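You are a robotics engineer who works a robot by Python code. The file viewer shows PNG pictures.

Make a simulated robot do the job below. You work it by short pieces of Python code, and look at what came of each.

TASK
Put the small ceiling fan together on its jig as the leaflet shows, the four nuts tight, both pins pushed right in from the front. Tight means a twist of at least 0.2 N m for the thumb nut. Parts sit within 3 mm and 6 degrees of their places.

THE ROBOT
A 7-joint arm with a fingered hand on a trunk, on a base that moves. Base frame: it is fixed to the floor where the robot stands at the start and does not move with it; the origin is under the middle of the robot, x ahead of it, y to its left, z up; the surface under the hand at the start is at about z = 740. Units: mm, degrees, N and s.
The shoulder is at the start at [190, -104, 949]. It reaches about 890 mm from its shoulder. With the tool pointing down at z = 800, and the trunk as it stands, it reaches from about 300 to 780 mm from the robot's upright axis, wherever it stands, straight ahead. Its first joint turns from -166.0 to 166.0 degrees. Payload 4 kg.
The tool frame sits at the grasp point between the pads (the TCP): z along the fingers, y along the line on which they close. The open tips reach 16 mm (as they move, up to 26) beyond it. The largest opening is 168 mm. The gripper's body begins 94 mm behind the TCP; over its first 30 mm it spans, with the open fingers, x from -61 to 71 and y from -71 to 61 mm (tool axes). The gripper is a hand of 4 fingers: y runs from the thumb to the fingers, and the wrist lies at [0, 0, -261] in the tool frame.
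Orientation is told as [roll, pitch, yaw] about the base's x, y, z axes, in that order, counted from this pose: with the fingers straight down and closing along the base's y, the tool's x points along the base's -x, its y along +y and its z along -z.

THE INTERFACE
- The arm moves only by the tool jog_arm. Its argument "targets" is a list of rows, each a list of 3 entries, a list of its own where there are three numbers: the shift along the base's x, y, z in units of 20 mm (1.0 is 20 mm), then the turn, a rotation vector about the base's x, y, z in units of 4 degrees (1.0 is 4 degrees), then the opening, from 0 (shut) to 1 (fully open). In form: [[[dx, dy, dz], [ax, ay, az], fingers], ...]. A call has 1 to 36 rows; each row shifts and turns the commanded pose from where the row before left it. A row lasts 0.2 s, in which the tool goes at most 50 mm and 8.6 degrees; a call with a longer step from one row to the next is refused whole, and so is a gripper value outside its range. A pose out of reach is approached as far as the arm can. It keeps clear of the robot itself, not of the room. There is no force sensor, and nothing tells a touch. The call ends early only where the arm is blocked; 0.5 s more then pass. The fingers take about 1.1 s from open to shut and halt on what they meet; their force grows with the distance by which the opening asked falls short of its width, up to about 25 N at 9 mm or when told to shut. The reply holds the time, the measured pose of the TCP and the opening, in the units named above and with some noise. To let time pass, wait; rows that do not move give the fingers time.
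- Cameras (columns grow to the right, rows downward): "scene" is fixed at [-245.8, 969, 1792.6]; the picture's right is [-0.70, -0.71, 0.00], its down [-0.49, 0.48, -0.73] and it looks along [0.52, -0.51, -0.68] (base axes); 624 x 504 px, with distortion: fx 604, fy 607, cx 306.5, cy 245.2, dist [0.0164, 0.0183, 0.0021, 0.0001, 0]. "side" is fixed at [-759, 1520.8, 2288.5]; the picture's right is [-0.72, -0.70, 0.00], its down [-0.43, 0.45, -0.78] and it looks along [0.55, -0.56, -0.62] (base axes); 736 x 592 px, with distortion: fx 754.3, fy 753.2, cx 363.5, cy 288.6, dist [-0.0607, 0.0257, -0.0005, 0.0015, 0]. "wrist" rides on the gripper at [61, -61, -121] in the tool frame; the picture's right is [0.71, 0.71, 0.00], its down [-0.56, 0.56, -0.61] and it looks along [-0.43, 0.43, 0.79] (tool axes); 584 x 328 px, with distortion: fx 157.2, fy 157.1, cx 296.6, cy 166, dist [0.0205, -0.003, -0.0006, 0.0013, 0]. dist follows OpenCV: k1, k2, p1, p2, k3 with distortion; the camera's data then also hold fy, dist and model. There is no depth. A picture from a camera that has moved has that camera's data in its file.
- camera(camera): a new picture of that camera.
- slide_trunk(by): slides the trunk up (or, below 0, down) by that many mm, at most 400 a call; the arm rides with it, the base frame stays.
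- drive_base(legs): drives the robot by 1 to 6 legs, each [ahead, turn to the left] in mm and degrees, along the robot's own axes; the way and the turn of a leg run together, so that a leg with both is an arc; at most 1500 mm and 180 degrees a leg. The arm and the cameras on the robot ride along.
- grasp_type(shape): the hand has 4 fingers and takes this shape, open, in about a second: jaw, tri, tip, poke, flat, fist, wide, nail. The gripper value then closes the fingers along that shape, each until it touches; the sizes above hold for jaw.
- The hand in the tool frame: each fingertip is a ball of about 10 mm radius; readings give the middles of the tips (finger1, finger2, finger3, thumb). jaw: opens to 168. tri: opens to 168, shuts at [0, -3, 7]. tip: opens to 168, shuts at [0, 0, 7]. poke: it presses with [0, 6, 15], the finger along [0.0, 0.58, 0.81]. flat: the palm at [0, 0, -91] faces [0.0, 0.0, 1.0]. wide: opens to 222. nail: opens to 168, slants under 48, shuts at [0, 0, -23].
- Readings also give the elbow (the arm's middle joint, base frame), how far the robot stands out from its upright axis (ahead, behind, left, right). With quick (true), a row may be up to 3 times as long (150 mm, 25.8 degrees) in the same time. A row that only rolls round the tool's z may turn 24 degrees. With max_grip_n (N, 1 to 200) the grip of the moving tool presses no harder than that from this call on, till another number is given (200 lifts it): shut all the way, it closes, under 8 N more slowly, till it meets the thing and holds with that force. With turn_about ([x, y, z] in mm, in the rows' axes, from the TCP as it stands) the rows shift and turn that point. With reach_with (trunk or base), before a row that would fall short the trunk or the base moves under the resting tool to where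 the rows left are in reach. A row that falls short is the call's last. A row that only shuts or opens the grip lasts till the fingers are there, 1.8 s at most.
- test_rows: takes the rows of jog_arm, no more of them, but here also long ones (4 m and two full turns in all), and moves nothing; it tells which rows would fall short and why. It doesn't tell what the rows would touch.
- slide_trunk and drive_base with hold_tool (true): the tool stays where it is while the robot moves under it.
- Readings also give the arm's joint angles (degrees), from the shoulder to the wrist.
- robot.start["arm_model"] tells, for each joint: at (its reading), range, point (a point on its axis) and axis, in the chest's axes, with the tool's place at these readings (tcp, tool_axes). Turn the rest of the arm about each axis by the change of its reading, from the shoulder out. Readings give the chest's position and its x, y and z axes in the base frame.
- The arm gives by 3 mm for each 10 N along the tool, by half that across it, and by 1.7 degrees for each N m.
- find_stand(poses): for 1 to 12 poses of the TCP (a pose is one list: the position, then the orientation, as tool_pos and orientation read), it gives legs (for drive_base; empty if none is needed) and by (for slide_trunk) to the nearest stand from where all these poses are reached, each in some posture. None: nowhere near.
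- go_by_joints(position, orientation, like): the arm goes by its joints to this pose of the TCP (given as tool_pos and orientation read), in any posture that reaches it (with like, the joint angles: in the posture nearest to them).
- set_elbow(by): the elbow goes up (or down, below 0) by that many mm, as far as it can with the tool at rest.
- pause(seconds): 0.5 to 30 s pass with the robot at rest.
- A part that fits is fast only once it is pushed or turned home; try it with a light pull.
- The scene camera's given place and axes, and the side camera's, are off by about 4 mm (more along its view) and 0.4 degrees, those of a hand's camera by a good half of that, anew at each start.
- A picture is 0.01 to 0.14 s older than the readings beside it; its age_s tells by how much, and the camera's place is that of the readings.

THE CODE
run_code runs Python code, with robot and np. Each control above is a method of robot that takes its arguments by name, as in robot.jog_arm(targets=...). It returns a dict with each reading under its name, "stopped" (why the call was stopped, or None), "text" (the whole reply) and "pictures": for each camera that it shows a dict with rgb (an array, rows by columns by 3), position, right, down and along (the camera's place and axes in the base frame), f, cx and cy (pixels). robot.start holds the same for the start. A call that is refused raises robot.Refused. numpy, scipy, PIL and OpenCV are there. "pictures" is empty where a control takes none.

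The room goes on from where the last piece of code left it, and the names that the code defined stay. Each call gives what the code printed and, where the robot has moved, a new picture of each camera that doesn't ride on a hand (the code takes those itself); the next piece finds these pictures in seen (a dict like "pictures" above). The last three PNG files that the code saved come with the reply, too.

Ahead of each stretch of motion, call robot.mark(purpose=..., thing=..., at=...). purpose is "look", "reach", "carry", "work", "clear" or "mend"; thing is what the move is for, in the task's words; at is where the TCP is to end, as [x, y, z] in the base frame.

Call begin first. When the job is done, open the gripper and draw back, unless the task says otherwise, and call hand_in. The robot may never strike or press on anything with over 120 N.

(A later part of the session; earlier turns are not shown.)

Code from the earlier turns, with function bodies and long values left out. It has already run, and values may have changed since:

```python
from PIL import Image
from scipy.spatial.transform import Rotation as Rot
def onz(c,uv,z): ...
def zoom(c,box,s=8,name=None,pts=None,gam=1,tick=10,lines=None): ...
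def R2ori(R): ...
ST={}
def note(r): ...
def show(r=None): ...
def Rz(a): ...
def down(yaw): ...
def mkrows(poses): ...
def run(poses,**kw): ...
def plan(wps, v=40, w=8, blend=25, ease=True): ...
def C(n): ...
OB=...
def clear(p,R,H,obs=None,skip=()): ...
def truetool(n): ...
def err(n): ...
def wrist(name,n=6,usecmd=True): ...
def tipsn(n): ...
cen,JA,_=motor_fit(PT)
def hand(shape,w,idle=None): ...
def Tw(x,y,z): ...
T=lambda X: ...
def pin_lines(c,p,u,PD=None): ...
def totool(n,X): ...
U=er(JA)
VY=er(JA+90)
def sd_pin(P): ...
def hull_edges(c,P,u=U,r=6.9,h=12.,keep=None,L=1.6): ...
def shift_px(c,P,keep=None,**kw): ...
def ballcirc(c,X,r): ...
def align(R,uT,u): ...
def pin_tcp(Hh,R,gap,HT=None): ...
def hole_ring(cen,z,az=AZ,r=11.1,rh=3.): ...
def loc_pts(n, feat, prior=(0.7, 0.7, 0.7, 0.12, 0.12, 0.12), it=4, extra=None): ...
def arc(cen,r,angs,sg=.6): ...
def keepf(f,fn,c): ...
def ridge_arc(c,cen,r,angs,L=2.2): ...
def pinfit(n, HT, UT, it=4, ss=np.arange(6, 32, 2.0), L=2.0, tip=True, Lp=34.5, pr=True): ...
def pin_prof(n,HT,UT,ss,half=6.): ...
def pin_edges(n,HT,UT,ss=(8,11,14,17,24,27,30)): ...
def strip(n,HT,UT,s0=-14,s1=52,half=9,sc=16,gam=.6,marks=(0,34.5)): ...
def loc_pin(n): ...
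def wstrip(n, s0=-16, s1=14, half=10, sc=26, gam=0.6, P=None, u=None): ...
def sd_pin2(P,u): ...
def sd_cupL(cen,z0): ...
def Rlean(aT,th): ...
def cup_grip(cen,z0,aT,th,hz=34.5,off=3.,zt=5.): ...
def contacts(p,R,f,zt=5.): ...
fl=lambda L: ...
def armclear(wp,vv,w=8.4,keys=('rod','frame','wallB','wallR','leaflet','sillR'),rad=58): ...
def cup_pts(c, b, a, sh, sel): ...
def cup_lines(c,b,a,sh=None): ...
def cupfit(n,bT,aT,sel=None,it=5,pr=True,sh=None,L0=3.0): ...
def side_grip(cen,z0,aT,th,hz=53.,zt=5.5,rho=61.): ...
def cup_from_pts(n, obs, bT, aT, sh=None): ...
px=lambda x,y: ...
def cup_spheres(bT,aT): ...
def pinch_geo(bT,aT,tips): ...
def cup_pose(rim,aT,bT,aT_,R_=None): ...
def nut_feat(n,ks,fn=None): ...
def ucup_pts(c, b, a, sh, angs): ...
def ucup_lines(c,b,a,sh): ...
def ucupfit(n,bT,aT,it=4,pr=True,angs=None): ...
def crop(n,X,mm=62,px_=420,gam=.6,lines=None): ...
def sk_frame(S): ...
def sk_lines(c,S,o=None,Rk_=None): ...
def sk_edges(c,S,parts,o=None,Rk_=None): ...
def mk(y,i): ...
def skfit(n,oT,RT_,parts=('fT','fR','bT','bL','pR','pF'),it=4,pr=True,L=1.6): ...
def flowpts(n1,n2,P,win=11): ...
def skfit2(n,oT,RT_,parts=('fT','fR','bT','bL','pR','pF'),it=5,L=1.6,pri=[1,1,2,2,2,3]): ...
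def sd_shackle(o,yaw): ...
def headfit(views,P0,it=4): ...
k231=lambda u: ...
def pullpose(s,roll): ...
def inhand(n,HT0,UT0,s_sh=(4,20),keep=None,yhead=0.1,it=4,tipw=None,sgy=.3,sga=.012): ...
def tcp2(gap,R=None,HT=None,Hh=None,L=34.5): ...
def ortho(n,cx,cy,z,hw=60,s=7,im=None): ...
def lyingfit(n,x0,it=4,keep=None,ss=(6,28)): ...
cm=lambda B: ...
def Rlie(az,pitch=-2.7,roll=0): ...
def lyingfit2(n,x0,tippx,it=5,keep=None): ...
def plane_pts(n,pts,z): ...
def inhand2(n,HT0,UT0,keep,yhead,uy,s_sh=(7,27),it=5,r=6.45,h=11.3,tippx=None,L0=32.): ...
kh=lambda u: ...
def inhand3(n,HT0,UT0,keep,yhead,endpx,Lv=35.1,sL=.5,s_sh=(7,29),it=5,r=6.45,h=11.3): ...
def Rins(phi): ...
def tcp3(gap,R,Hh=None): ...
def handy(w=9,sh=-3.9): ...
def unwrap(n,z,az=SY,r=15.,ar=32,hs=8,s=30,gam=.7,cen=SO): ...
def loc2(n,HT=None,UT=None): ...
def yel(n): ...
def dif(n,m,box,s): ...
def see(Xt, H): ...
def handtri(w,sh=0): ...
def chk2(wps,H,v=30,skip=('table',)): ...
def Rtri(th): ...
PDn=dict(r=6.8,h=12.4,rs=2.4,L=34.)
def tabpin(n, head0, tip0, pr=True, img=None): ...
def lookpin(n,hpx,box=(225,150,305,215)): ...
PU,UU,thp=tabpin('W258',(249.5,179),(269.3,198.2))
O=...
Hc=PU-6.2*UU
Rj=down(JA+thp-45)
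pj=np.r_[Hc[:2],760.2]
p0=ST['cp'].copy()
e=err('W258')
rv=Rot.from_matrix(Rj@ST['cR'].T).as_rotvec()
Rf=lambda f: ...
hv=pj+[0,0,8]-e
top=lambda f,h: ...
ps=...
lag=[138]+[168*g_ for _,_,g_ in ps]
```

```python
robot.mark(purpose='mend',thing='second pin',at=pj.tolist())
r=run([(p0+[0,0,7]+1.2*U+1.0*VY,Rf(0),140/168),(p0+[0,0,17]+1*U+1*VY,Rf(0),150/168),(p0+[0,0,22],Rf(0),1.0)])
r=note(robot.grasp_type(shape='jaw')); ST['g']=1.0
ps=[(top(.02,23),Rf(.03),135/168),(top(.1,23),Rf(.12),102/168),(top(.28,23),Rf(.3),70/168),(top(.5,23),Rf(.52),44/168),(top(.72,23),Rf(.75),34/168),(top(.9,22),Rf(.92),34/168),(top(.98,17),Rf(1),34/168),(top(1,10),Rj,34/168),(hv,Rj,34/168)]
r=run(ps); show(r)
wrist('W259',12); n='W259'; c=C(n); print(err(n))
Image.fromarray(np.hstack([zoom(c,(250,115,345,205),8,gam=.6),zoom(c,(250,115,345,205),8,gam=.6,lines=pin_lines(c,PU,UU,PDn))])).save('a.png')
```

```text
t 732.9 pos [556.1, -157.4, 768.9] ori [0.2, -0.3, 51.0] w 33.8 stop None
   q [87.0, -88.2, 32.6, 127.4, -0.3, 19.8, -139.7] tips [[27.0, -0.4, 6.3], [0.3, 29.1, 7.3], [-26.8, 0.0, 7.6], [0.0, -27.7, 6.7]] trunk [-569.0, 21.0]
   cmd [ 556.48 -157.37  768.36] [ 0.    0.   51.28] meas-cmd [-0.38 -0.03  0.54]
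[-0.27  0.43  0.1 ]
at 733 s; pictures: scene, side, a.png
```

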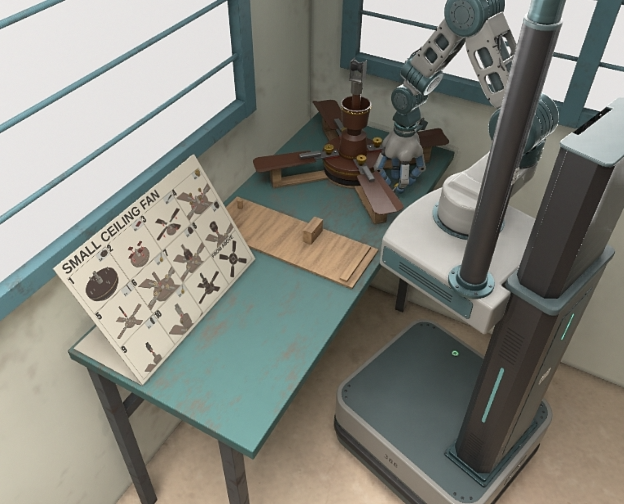

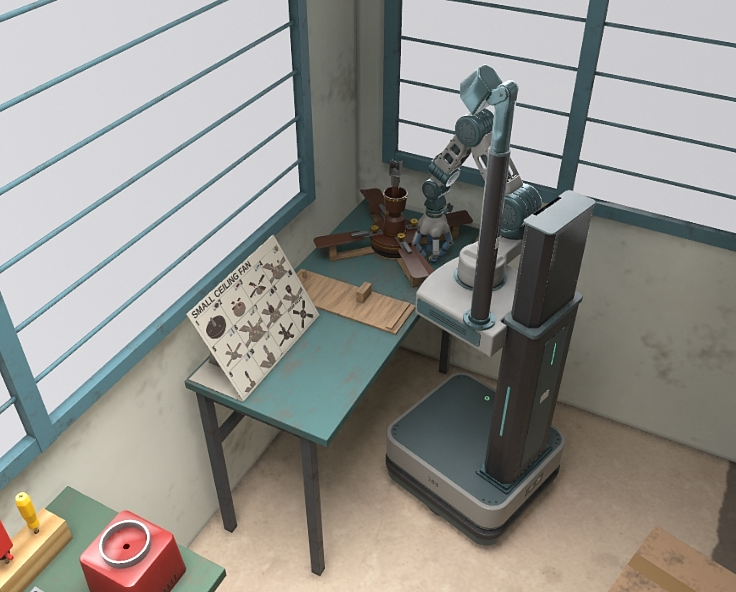

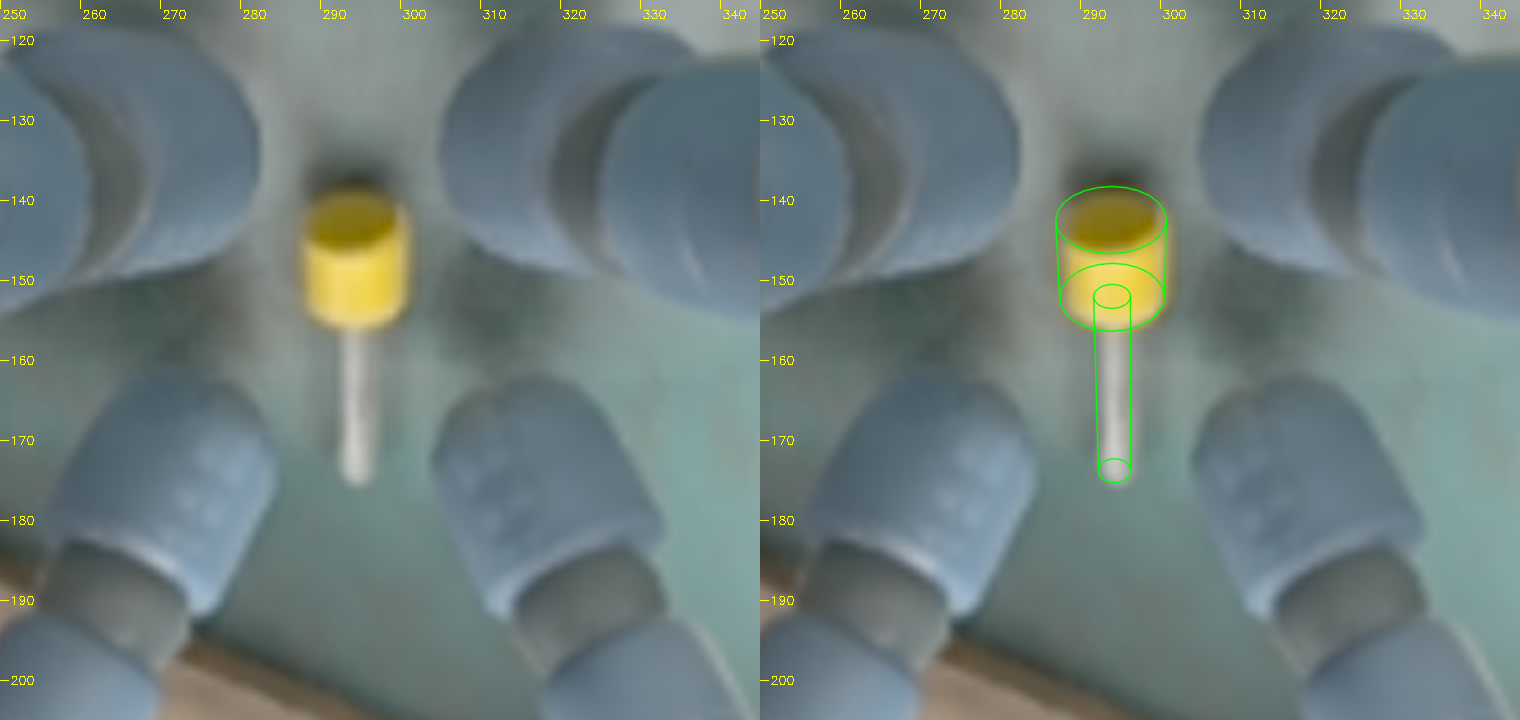

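```python
n='W259'; p,R=truetool(n); print(totool(n,Hc),shift_px(C(n),PU,u=UU,r=6.6,h=11.6))
side=R@np.array([1,1,0])/np.sqrt(2); fw=R@np.array([-1,1,0])/np.sqrt(2)
tgt=np.r_[Hc[:2],760.0]+.4*side+.3*fw; d=tgt-p; p0=ST['cp'].copy(); print(d)
r=run([(p0+d*f,Rj,g_/168) for f,g_ in ((.3,31),(.7,28),(.92,26),(1,26))]); show(r)
wrist('W260',12); n='W260'; c=C(n); print(err(n),totool(n,Hc),shift_px(C(n),PU,u=UU,r=6.6,h=11.6))
Image.fromarray(np.hstack([zoom(c,(255,120,335,195),9,gam=.6),zoom(c,(255,120,335,195),9,gam=.6,lines=pin_lines(c,PU,UU,PDn))])).save('a.png')
```

```text
[ 0.46 -0.36 18.75] (array([ 0.53, -0.09, -0.32]), 38, np.float64(0.11))
[-0.41 -0.24 -8.45]
t 734.3 pos [554.1, -157.6, 759.6] ori [0.1, -0.3, 51.0] w 26.8 stop None
   q [86.8, -88.0, 34.4, 127.2, -0.3, 18.2, -139.7] tips [[18.9, 0.4, 4.9], [0.1, 19.7, 5.4], [-19.2, -0.6, 5.1], [-0.1, -21.9, 5.8]] trunk [-569.0, 21.0]
   cmd [ 556.07 -157.61  759.9 ] [ 0.    0.   51.28] meas-cmd [-1.97  0.01 -0.3 ]
[-0.67  0.83  0.1 ] [ 0.04 -1.07 10.31] (array([-0.02,  0.04, -0.5 ]), 38, np.float64(0.35))
at 734 s; pictures: scene, side, a.png
```

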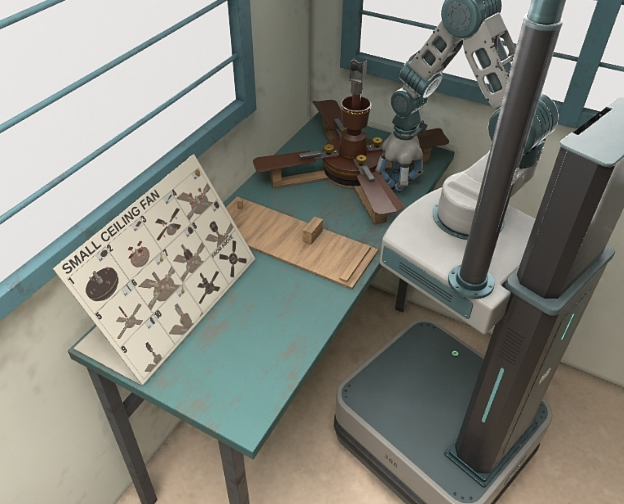

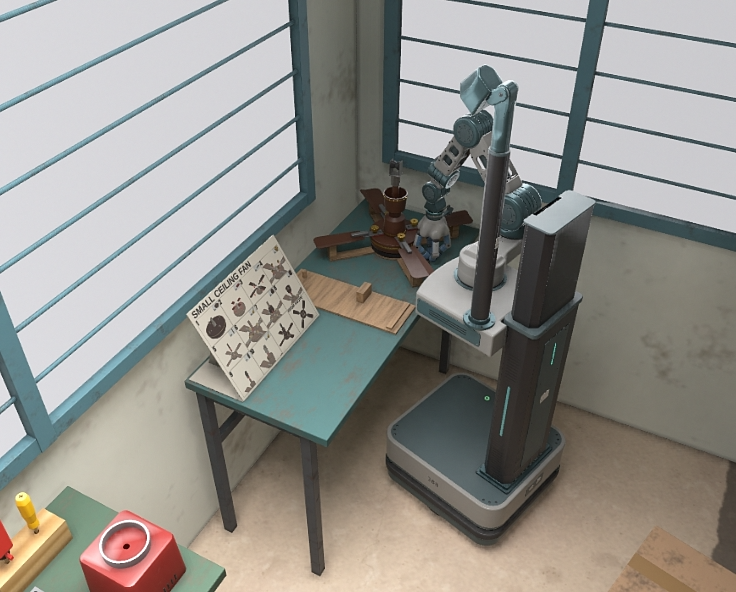

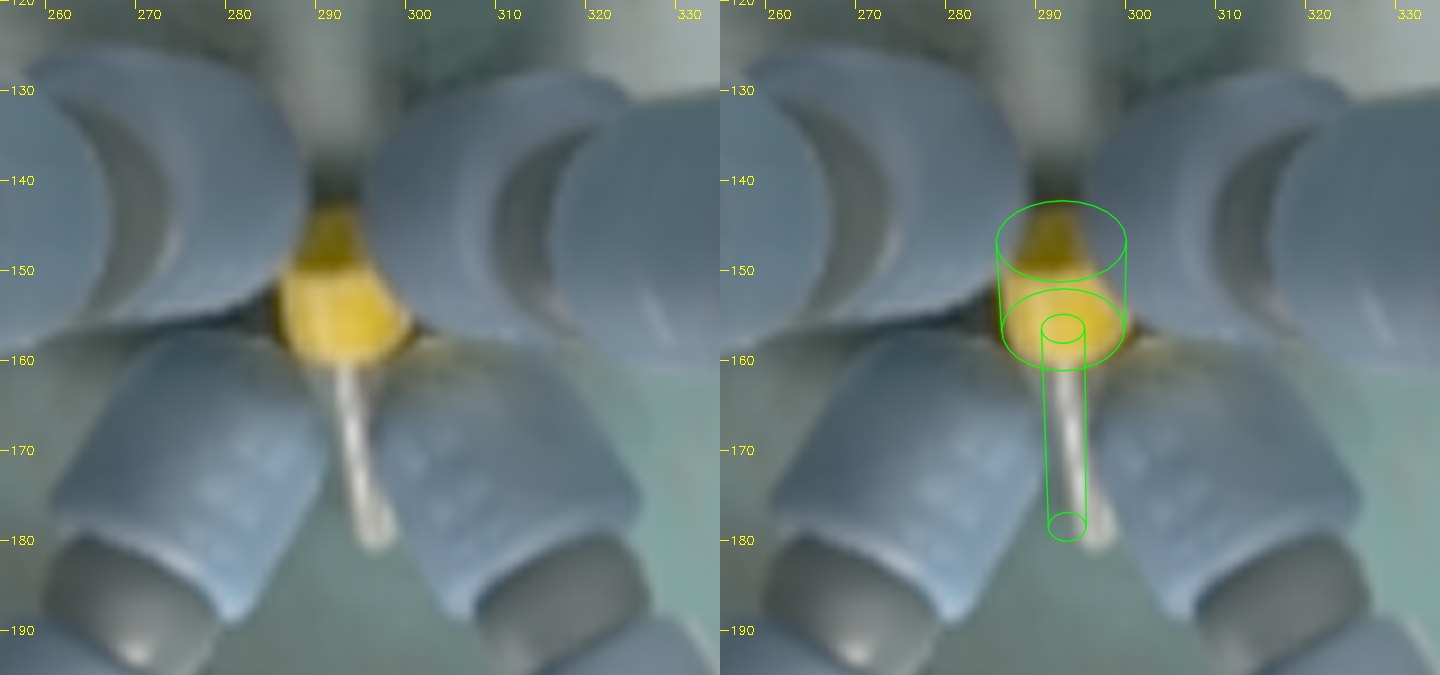

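```python
p1=ST['cp']+[0,0,-1.3]
r=run([(p1,Rj,26/168),(p1,Rj,0.0)],max_grip_n=7); show(r)
wrist('W261',10)
r=run([(p1+[0,0,h],Rj,0.0) for h in (.6,1.2,1.6,2.0,3.0,5.5,9.5)],max_grip_n=7); show(r)
wrist('W262',12)
Image.fromarray(np.hstack([zoom(C(k),(255,120,335,195),9,gam=.6) for k in ('W261','W262')])).save('a.png')
```

```text
t 735.8 pos [554.9, -158.6, 758.0] ori [0.1, -0.3, 51.0] w 12.5 stop None
   q [86.9, -87.9, 34.5, 127.3, -0.3, 18.0, -139.8] tips [[14.7, 0.2, 5.7], [-0.2, 15.1, 6.2], [-14.7, 0.6, 7.0], [0.1, -14.9, 5.6]] trunk [-569.0, 21.0]
   cmd [ 556.07 -157.61  758.6 ] [ 0.    0.   51.28] meas-cmd [-1.17 -0.99 -0.6 ]
t 737.7 pos [554.9, -157.8, 766.4] ori [0.1, -0.3, 51.0] w 4.7 stop None
   q [86.8, -87.9, 32.7, 127.7, -0.3, 19.4, -139.7] tips [[11.9, -0.1, 6.8], [0.1, 13.5, 7.0], [-12.1, 0.0, 7.0], [-0.4, -14.0, 7.9]] trunk [-569.0, 21.0]
   cmd [ 556.07 -157.61  768.1 ] [ 0.    0.   51.28] meas-cmd [-1.17 -0.19 -1.7 ]
at 738 s; pictures: scene, side, a.png
```

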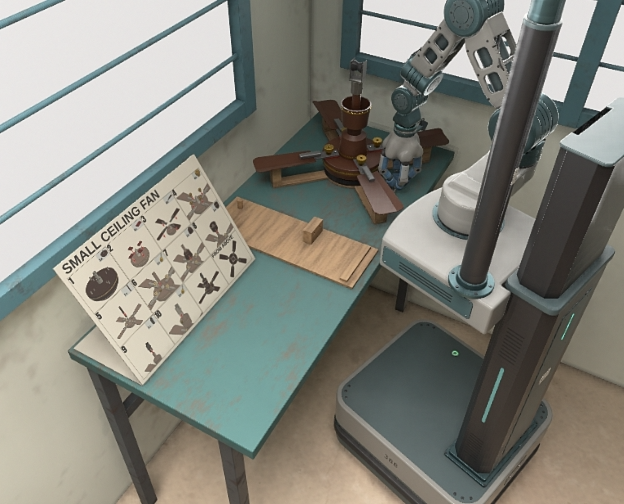

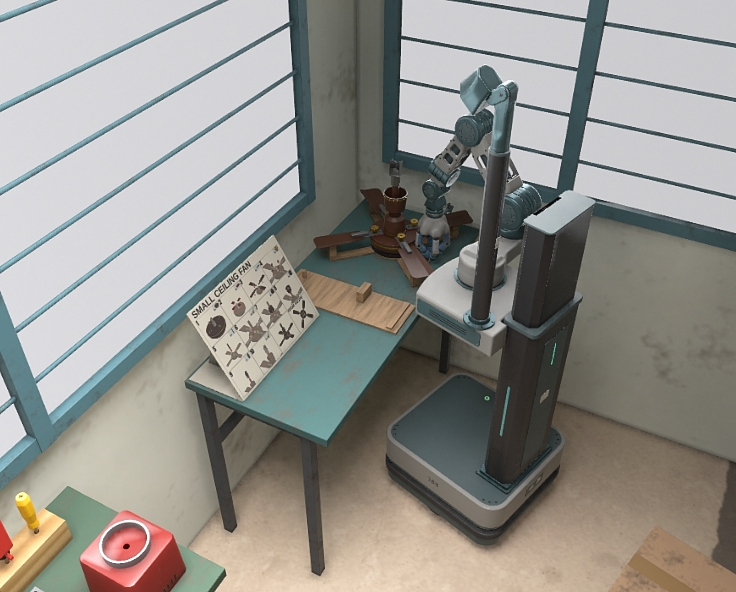

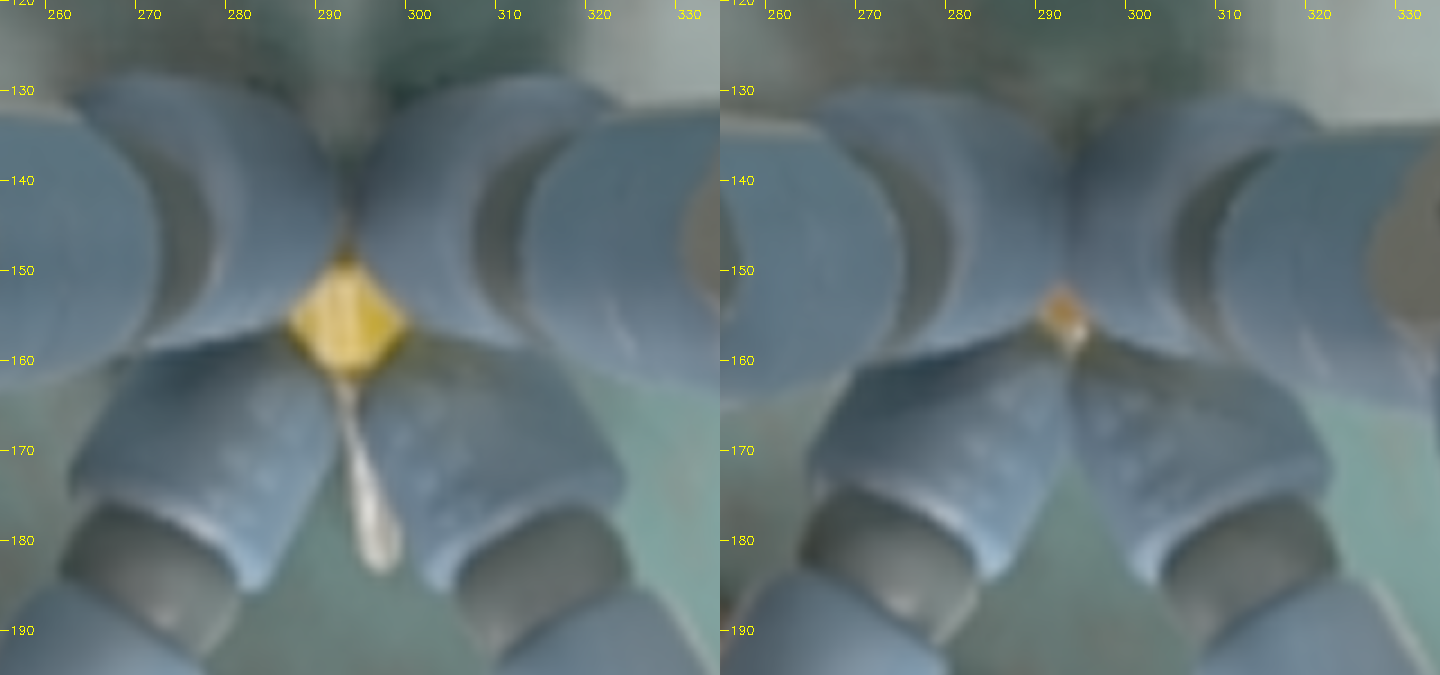

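```python
p1=ST['cp'].copy()
r=run([(p1+[0,0,1.5],Rj,20/168),(p1+[0,0,2],Rj,36/168)],max_grip_n=200); show(r)
wrist('W263',12); c=C('W263')
Image.fromarray(np.hstack([zoom(c,(250,115,345,205),8,gam=.6),zoom(c,(250,115,345,205),8,gam=.6,lines=pin_lines(c,PU,UU,PDn))])).save('a.png')
```

```text
t 738.7 pos [553.7, -158.9, 770.7] ori [0.2, -0.3, 51.0] w 34.6 stop None
   q [86.8, -87.9, 32.2, 127.8, -0.3, 19.8, -139.7] tips [[27.9, 0.3, 7.3], [-0.4, 27.3, 7.2], [-27.0, 0.2, 7.3], [0.0, -27.0, 7.3]] trunk [-569.0, 21.0]
   cmd [ 556.07 -157.61  770.1 ] [ 0.    0.   51.28] meas-cmd [-2.37 -1.29  0.6 ]
at 739 s; pictures: scene, side, a.png
```

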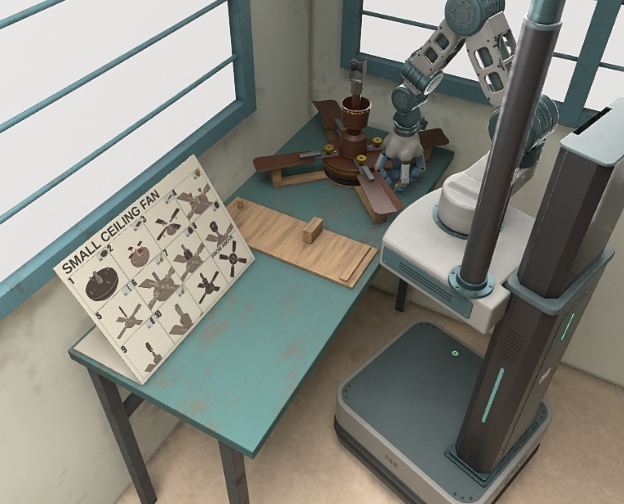

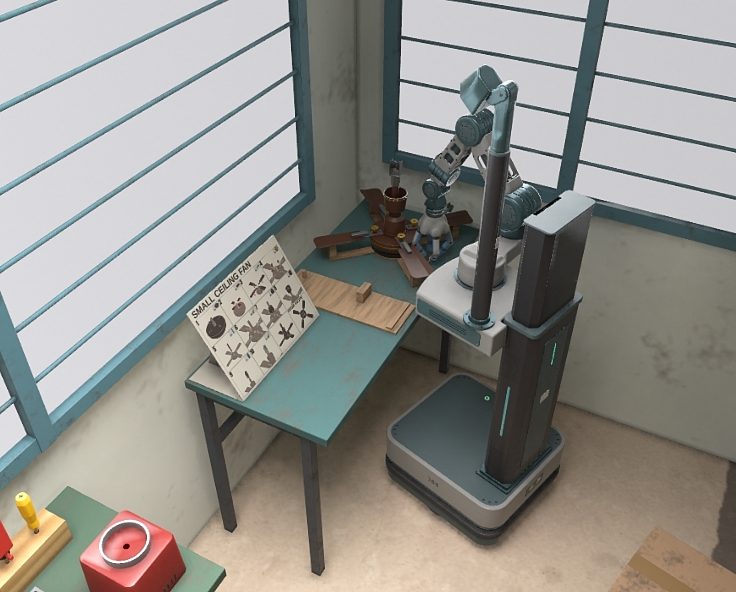

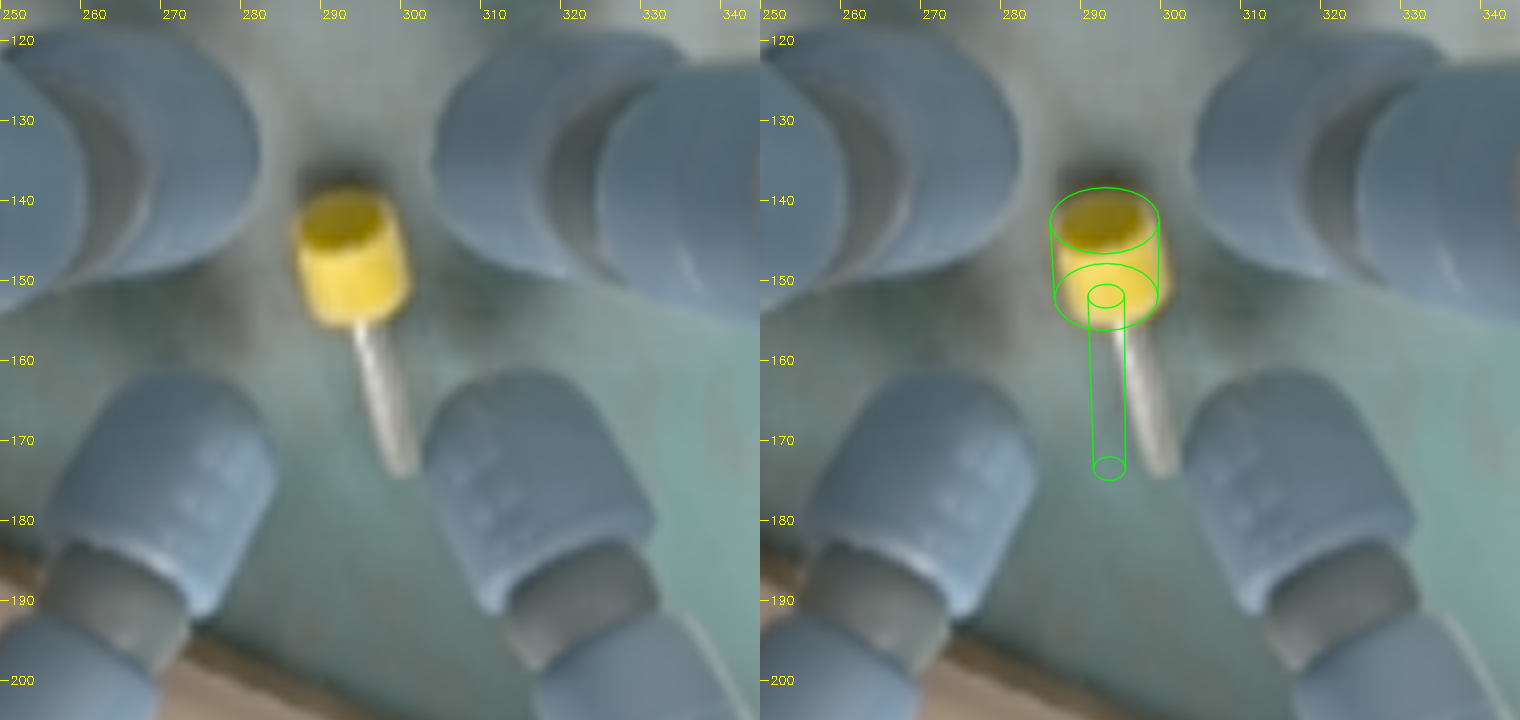

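```python
PU,UU,thp=tabpin('W263',(294,147.5),(300.3,174.3)); Hc=PU-6.2*UU; OB['pin2']=sd_pin2(PU,UU)
for x in (-185,-192,-198,-204):
  for y,th in ((0,90),(0,85),(0,95)):
    R=down(JA+th); p=Tw(x,y,757.5)
    a=fl(clear(p,R,hand('tip',26),obs=O)[:1]); b=fl(clear(p+[0,0,22],R,hand('tip',168),obs=O)[:2]); b2=fl(clear(p+[0,0,22],R,hand('tip',30),obs=O)[:1])
    up=min(float(clear(p+[0,0,h],R,hand('tipc',8),obs=O)[0][0]) for h in range(0,100,6)); upo=min(float(clear(p+[0,0,h],R,hand('tip',8),obs=O)[0][0]) for h in range(0,100,6))
    print(x,y,th,'grasp',a,'shape change',b,b2,'lift closed',up,'open',upo)
for th in (90,80,70):
    R=down(JA+th); p=Tw(-198,0,757.5)
    ps=plan([(Tw(-198,0,758),down(JA+45),.1),(p+[0,0,22],R,.2),(p,R,.2)],v=30,w=8)
    print(th,robot.test_rows(targets=mkrows(ps))['text'][:400])
```

```text
W263 head px [293.8 147.1] centre [-147.8    6.6  749.7] theta 89.7 L 36.4 | ball: along 9.0 behind 22.0 z 763.1
-185 0 90 grasp [(15.2, 'post1')] shape change [(-6.8, 'motor'), (7.7, 'bladeFR')] [(7.7, 'bladeFR')] lift closed 17.9 open -1.6
-185 0 85 grasp [(9.2, 'post1')] shape change [(-6.2, 'motor'), (6.0, 'bladeFL')] [(6.0, 'bladeFL')] lift closed 12.5 open -8.4
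-185 0 95 grasp [(11.0, 'post2')] shape change [(-6.0, 'motor'), (2.3, 'bladeFR')] [(2.3, 'bladeFR')] lift closed 12.6 open -8.4
-192 0 90 grasp [(20.1, 'post1')] shape change [(0.2, 'motor'), (11.5, 'bladeFR')] [(11.5, 'bladeFR')] lift closed 22.5 open 3.0
-192 0 85 grasp [(13.0, 'post1')] shape change [(0.8, 'motor'), (10.1, 'bladeFL')] [(10.1, 'bladeFL')] lift closed 17.2 open -3.7
-192 0 95 grasp [(14.5, 'post2')] shape change [(1.0, 'motor'), (6.3, 'bladeFR')] [(6.3, 'bladeFR')] lift closed 17.2 open -3.7
-198 0 90 grasp [(24.4, 'post1')] shape change [(6.2, 'motor'), (15.0, 'bladeFR')] [(15.0, 'bladeFR')] lift closed 26.5 open 7.0
-198 0 85 grasp [(17.1, 'post1')] shape change [(6.8, 'motor'), (13.3, 'bladeFL')] [(13.3, 'bladeFL')] lift closed 21.2 open 0.2
-198 0 95 grasp [(18.5, 'post2')] shape change [(7.0, 'motor'), (9.6, 'bladeFR')] [(9.6, 'bladeFR')] lift closed 21.2 open 0.2
-204 0 90 grasp [(28.6, 'post1')] shape change [(12.2, 'motor'), (18.5, 'bladeFR')] [(18.5, 'bladeFR')] lift closed 30.5 open 11.0
-204 0 85 grasp [(21.4, 'post1')] shape change [(12.8, 'motor'), (16.7, 'bladeFL')] [(16.7, 'bladeFL')] lift closed 25.2 open 4.2
-204 0 95 grasp [(22.8, 'post2')] shape change [(12.9, 'bladeFR'), (13.0, 'motor')] [(12.9, 'bladeFR')] lift closed 25.2 open 4.2
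90 would fall short: row 6, 7, 8, 9 (row 6: joint 7 at its end (1 is at the shoulder); short by 4.0 mm and 7.0 degrees; another posture of the arm reaches the last pose; with reach_with the robot looks for a place from which the rows are in reach)
fingertips at the last pose, as now bent (base frame): [[516.0, -205.0, 749.0], [482.0, -186.0, 750.0], [501.0, -153.0, 750.0], [534.0, -171.0, 750.0]]
80 would fall short: row 5, 6, 7 (row 5: joint 7 at its end (1 is at the shoulder); short by 2.0 mm and 3.0 degrees; another posture of the arm reaches the last pose; with reach_with the robot looks for a place from which the rows are in reach)
fingertips at the last pose, as now bent (base frame): [[511.0, -206.0, 750.0], [481.0, -182.0, 750.0], [505.0, -152.0, 750.0], [535.0, -176.0, 750.0]]
70 would fall short: row 6 (row 6: joint 7 at its end (1 is at the shoulder); short by 3.0 mm and 5.0 degrees; another posture of the arm reaches the last pose; with reach_with the robot looks for a place from which the rows are in reach)
fingertips at the last pose, as now bent (base frame): [[507.0, -206.0, 750.0], [481.0, -177.0, 750.0], [510.0, -152.0, 750.0], [535.0, -180.0, 750.0]]
at 739 s; pictures: scene, side
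```

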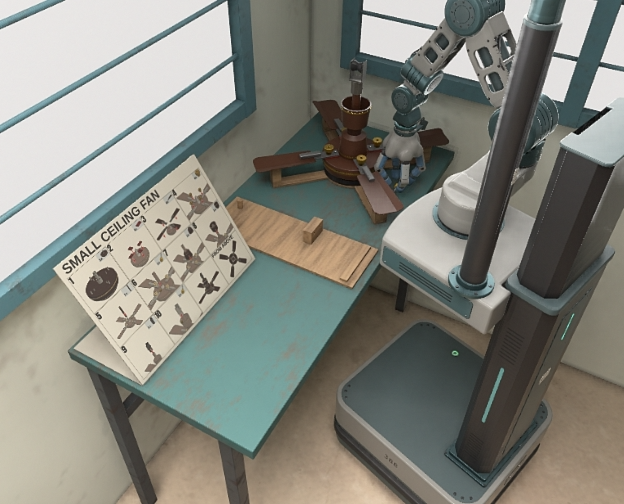

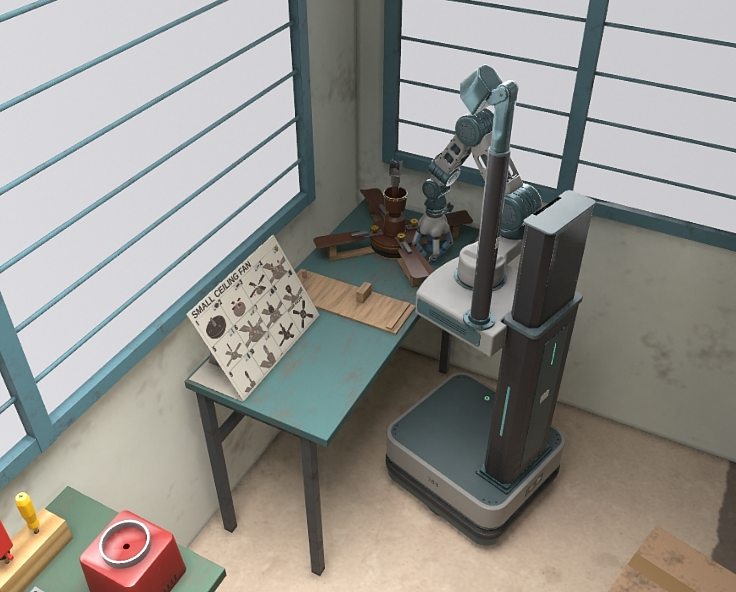

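```python
e=np.array([-1.,0,-.1])
c0_=np.r_[Hc[:2],759.0]; c1_=Tw(-199,0,759.0); Rc0_=down(JA+thp-45)
pre=[(c0_+[0,0,7]-e,Rot.from_rotvec([0,0,np.radians((thp-79.6)*.6)]).as_matrix()@Rj,31/168),(c0_+[0,0,2.5]-e,Rc0_,28/168),(c0_-e,Rc0_,24/168),(c0_-e,Rc0_,16/168)]
N=24; ss=(1-np.cos(np.linspace(0,np.pi,N+1)[1:]))/2; ss=.5*ss+.5*np.linspace(0,1,N+1)[1:]
turn=-(thp+90)
drag=[(c0_+(c1_-c0_)*min(1,f*1.35)-e,Rz(turn*f)@Rc0_,16/168) for f in ss]
print(max(np.diff(np.r_[0,ss]))*turn)
o={}
for p_,R_,g_ in pre+drag:
    for v_,k in clear(p_+e,R_,hand('jaw',168*g_),obs=O)[:2]: o[k]=min(o.get(k,99),float(v_))
print(o)
Rt_=down(JA-90)
print(robot.test_rows(targets=mkrows(pre+drag+[(c1_+[0,0,22],Rt_,.2),(c1_-[0,0,2],Rt_,.2)]))['text'][:400])
```

```text
-9.605738222192368
{'bladeFL': 4.3, 'bladeFR': 11.3, 'motor': 8.0}
every row is in reach
fingertips at the last pose, as now bent (base frame): [[499.0, -153.0, 749.0], [533.0, -172.0, 749.0], [515.0, -205.0, 749.0], [481.0, -187.0, 749.0]]
at 739 s; pictures: scene, side
```

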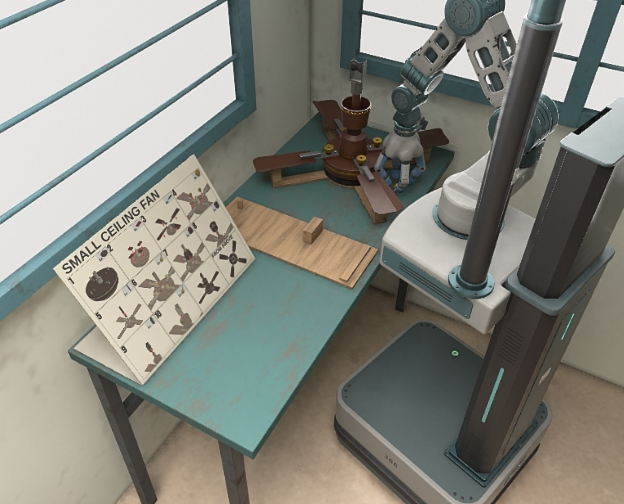

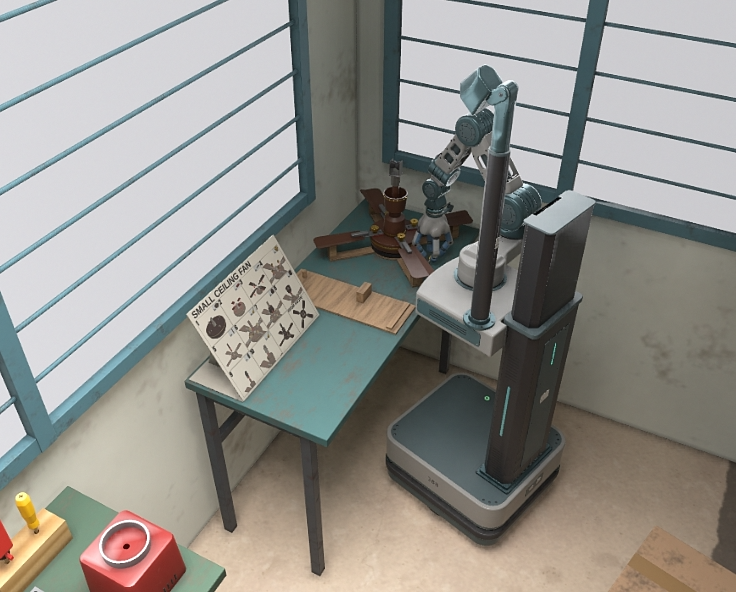

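```python
N=28; ss=(1-np.cos(np.linspace(0,np.pi,N+1)[1:]))/2; ss=.5*ss+.5*np.linspace(0,1,N+1)[1:]
drag=[(c0_+(c1_-c0_)*min(1,f*1.25)-e,Rz(turn*f)@Rc0_,16/168) for f in ss]
robot.mark(purpose='mend',thing='second pin',at=c1_.tolist())
r=run(pre+drag[:11],max_grip_n=4); show(r)
wrist('W264',10); zoom(C('W264'),(250,115,345,205),9,'a.png',gam=.6);
```

```text
t 742.9 pos [534.3, -168.5, 758.5] ori [0.0, -0.5, -4.5] w 17.6 stop None
   q [89.3, -89.1, 32.2, 131.1, 0.2, 16.1, -85.7] tips [[12.8, -0.4, 4.2], [-0.1, 13.4, 4.4], [-15.4, -0.5, 5.3], [0.1, -15.6, 5.4]] trunk [-569.0, 21.0]
   cmd [ 535.11 -167.3   759.1 ] [ 0.    0.   -4.05] meas-cmd [-0.81 -1.2  -0.6 ]
at 743 s; pictures: scene, side, a.png
```

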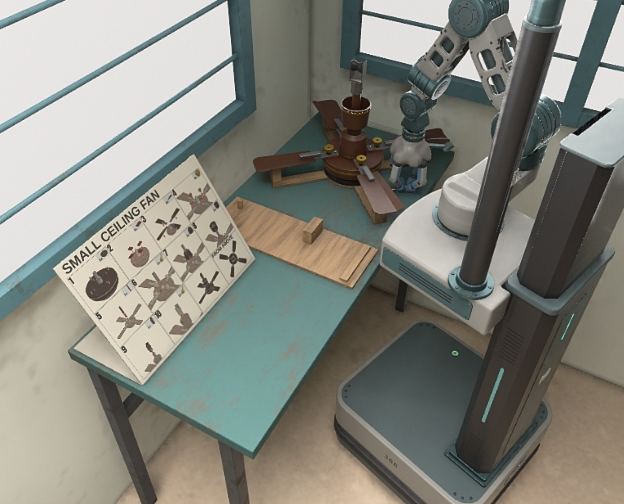

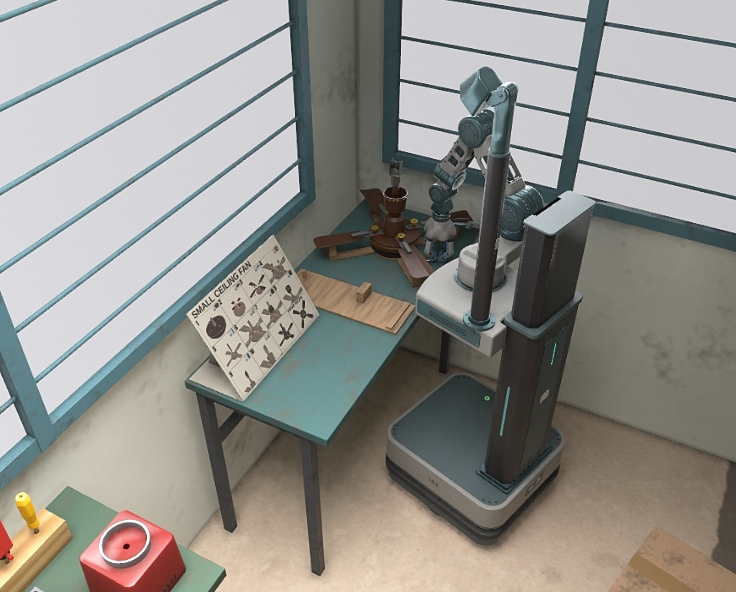

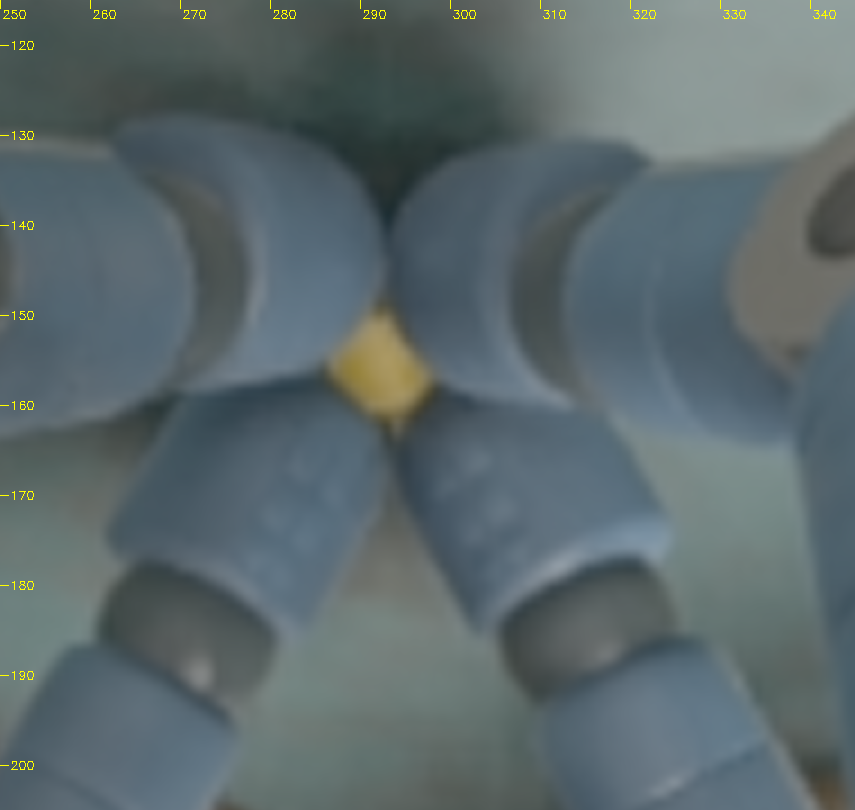

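```python
p1=ST['cp'].copy(); R1=ST['cR']
r=run([(p1+[0,0,1.],R1,24/168),(p1+[0,0,2.],R1,36/168)],max_grip_n=200); show(r)
wrist('W265',10); zoom(C('W265'),(240,110,355,210),8,'a.png',gam=.6);
```

```text
t 743.8 pos [534.2, -168.3, 761.1] ori [-0.2, -0.5, -4.4] w 35.6 stop None
   q [89.3, -89.1, 31.8, 131.2, 0.2, 16.5, -85.9] tips [[24.8, -0.4, 5.7], [-0.1, 25.5, 5.7], [-24.7, -0.6, 6.5], [0.0, -25.6, 6.4]] trunk [-569.0, 21.0]
   cmd [ 535.11 -167.3   761.1 ] [ 0.    0.   -4.05] meas-cmd [-0.91 -1.    0.  ]
at 744 s; pictures: scene, side, a.png
```

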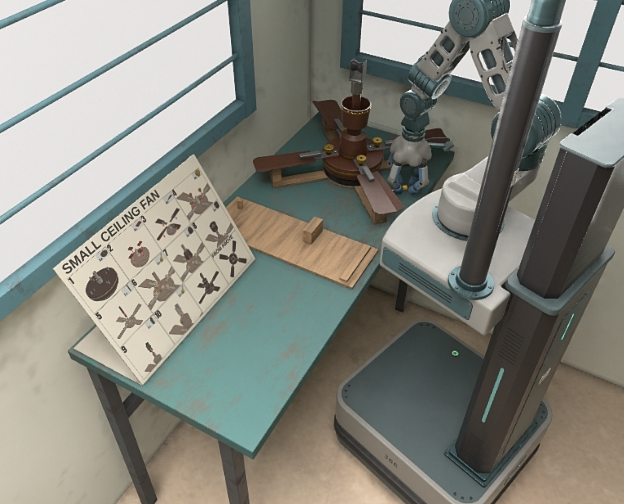

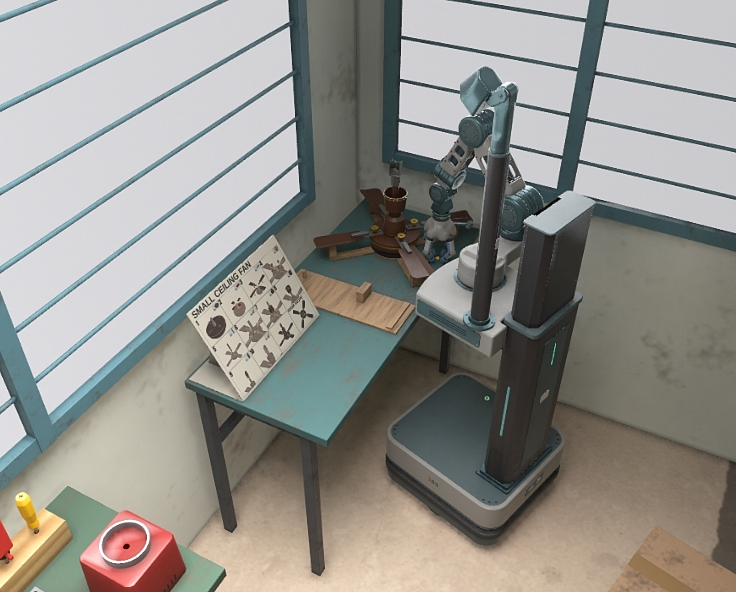

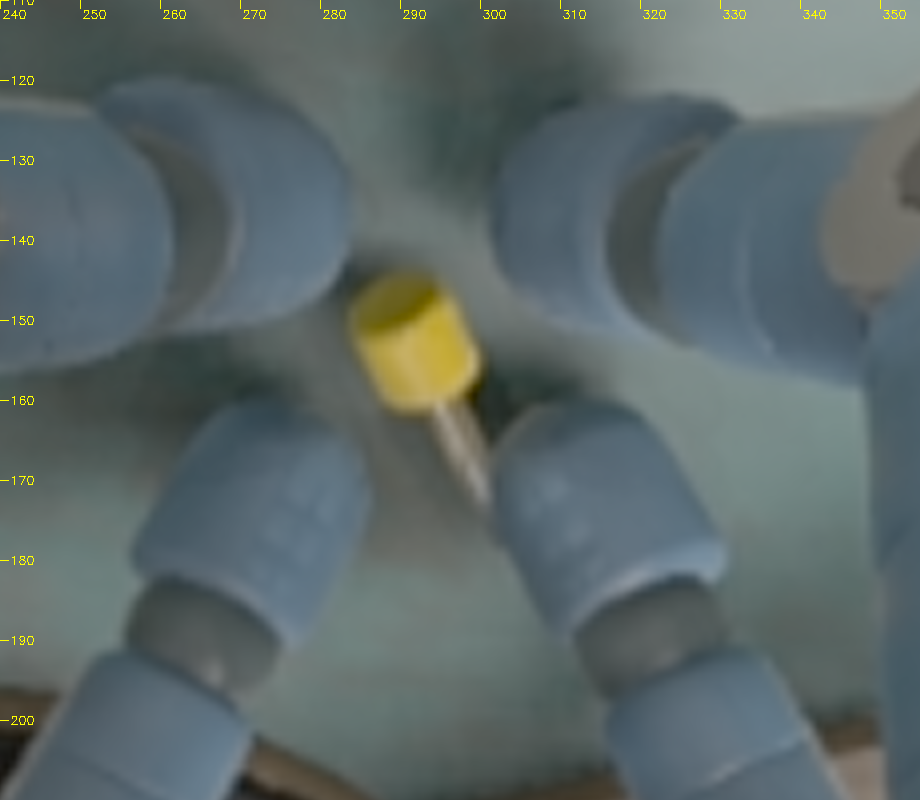

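```python
PU,UU,thp=tabpin('W265',(292,153),(300.5,173)); 
p1=ST['cp'].copy(); R1=ST['cR']; pl=np.r_[p1[:2],758.6]; pe=np.r_[(c1_-e)[:2],758.6]
yawT=R2ori(R1)[2]-JA; lagd=thp-(yawT+45); turn2=(-90-45-17)-yawT; print(yawT,lagd,turn2)
N=21; ss=(1-np.cos(np.linspace(0,np.pi,N+1)[1:]))/2; ss=.45*ss+.55*np.linspace(0,1,N+1)[1:]; print(max(np.diff(np.r_[0,ss]))*turn2)
ps=[(pl+[0,0,1],R1,27/168),(pl,R1,18/168)]+[(pl+(pe-pl)*min(1,f*1.4),Rz(turn2*f)@R1,18/168) for f in ss]
t=robot.test_rows(targets=mkrows(ps))['text']; print(t[:50]); assert t.startswith('every')
r=run(ps+[(pe+[0,0,1.],ps[-1][1],26/168),(pe+[0,0,2.5],ps[-1][1],40/168)],max_grip_n=4); show(r)
wrist('W266',10); zoom(C('W266'),(240,110,355,210),8,'a.png',gam=.6);
```

```text
W265 head px [292.3 153.8] centre [-167.4    2.7  749.7] theta 40.6 L 24.8 | ball: along 3.2 behind 19.9 z 754.8
-20.708045658784915 16.325671612831446 -131.29195434121507
-7.853755819953258
every row is in reach
fingertips at the last pose,
t 749.2 pos [508.9, -178.8, 758.9] ori [0.1, -0.1, -135.8] w 39.5 stop None
   q [85.0, -82.2, 28.9, 139.4, 0.2, 11.9, 42.9] tips [[29.3, -0.3, 7.4], [-0.3, 30.4, 7.0], [-28.8, 0.2, 6.2], [-0.5, -29.5, 6.6]] trunk [-569.0, 21.0]
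   cmd [ 509.4  -178.73  761.1 ] [   0.      0.   -135.34] meas-cmd [-0.5  -0.07 -2.2 ]
at 749 s; pictures: scene, side, a.png
```

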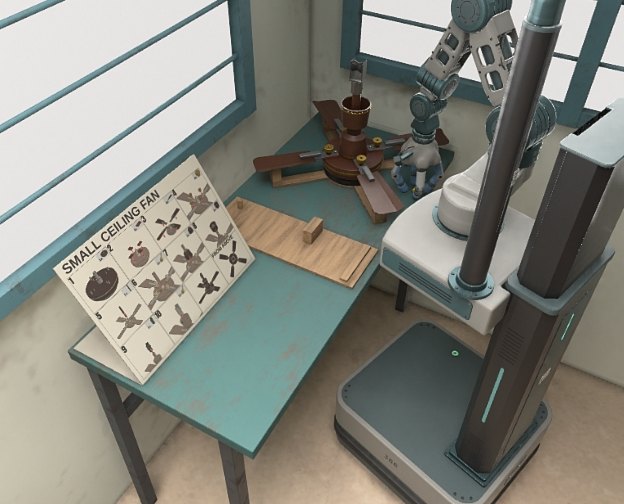

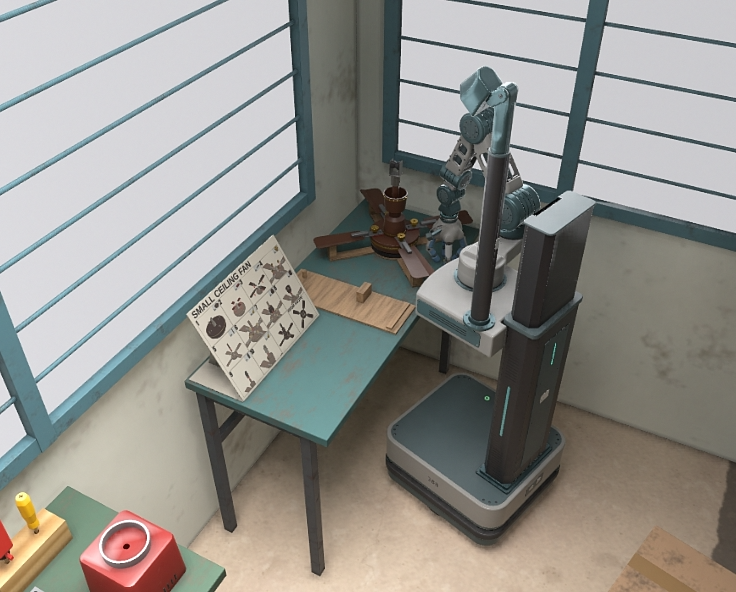

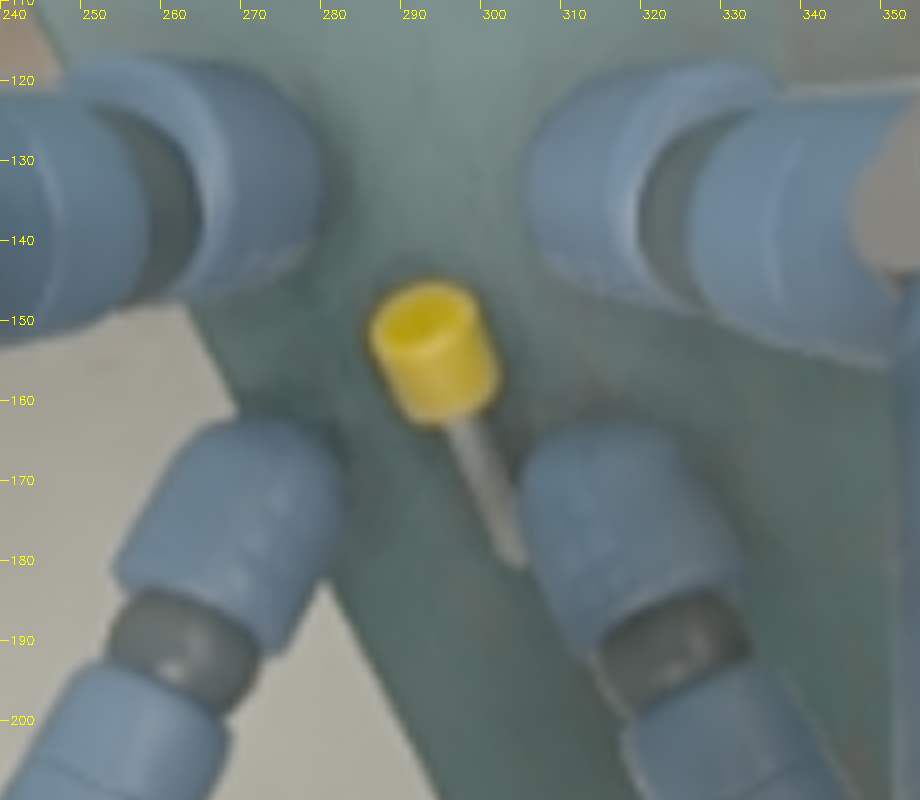

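```python
print(err('W266')); PU,UU,thp=tabpin('W266',(294,154),(304.8,180.7)); Hc=PU-6.2*UU; OB['pin2']=sd_pin2(PU,UU)
c=C('W266'); print('edge',[T(onz(c,np.array(u),742.3)) for u in ([263.5,149],[280.5,183],[294,208])])
Rt_=down(JA+thp); G=PU-7.5*UU; pg=np.r_[G[:2],758.3]
p0=ST['cp'].copy(); R0_=ST['cR']; dy=(JA+thp)-R2ori(R0_)[2]; print(dy)
up=pg+[0,0,24]
wp=[(p0+[0,0,16],Rz(dy*.05)@R0_,50/168),(up,Rt_,.6)]
print(chk2(wp,lambda w:hand('jaw',w),[10,10]),fl(clear(up,Rt_,hand('tip',168),skip=('table',))[:4]),fl(clear(pg,Rt_,hand('tip',28),skip=('table',))[:4]))
print(robot.test_rows(targets=mkrows(plan(wp,v=10)+[(pg,Rt_,.2)]))['text'][:100])
```

```text
[-0.51  0.32 -1.02]
W266 head px [294.3 154.1] centre [-198.5   -2.   749.7] theta -91.0 L 36.7 | ball: along 5.7 behind 25.2 z 754.0
edge [array([-228.1,    8.3,  742.3]), array([-228.7,  -41.8,  742.3]), array([-228. ,  -93.1,  742.3])]
61.042625811615295
[('pin2', 5.1), ('bladeFL', 28.2), ('motor', 30.2), ('bladeFR', 30.4)] [(6.7, 'motor'), (14.6, 'bladeFR'), (16.9, 'bladeFL'), (23.8, 'post1')] [(7.0, 'pin2'), (23.8, 'post1'), (26.5, 'bladeFR'), (27.1, 'post2')]
every row is in reach
fingertips at the last pose, as now bent (base frame): [[501.0, -152.0, 750.0]
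at 749 s; pictures: scene, side
```

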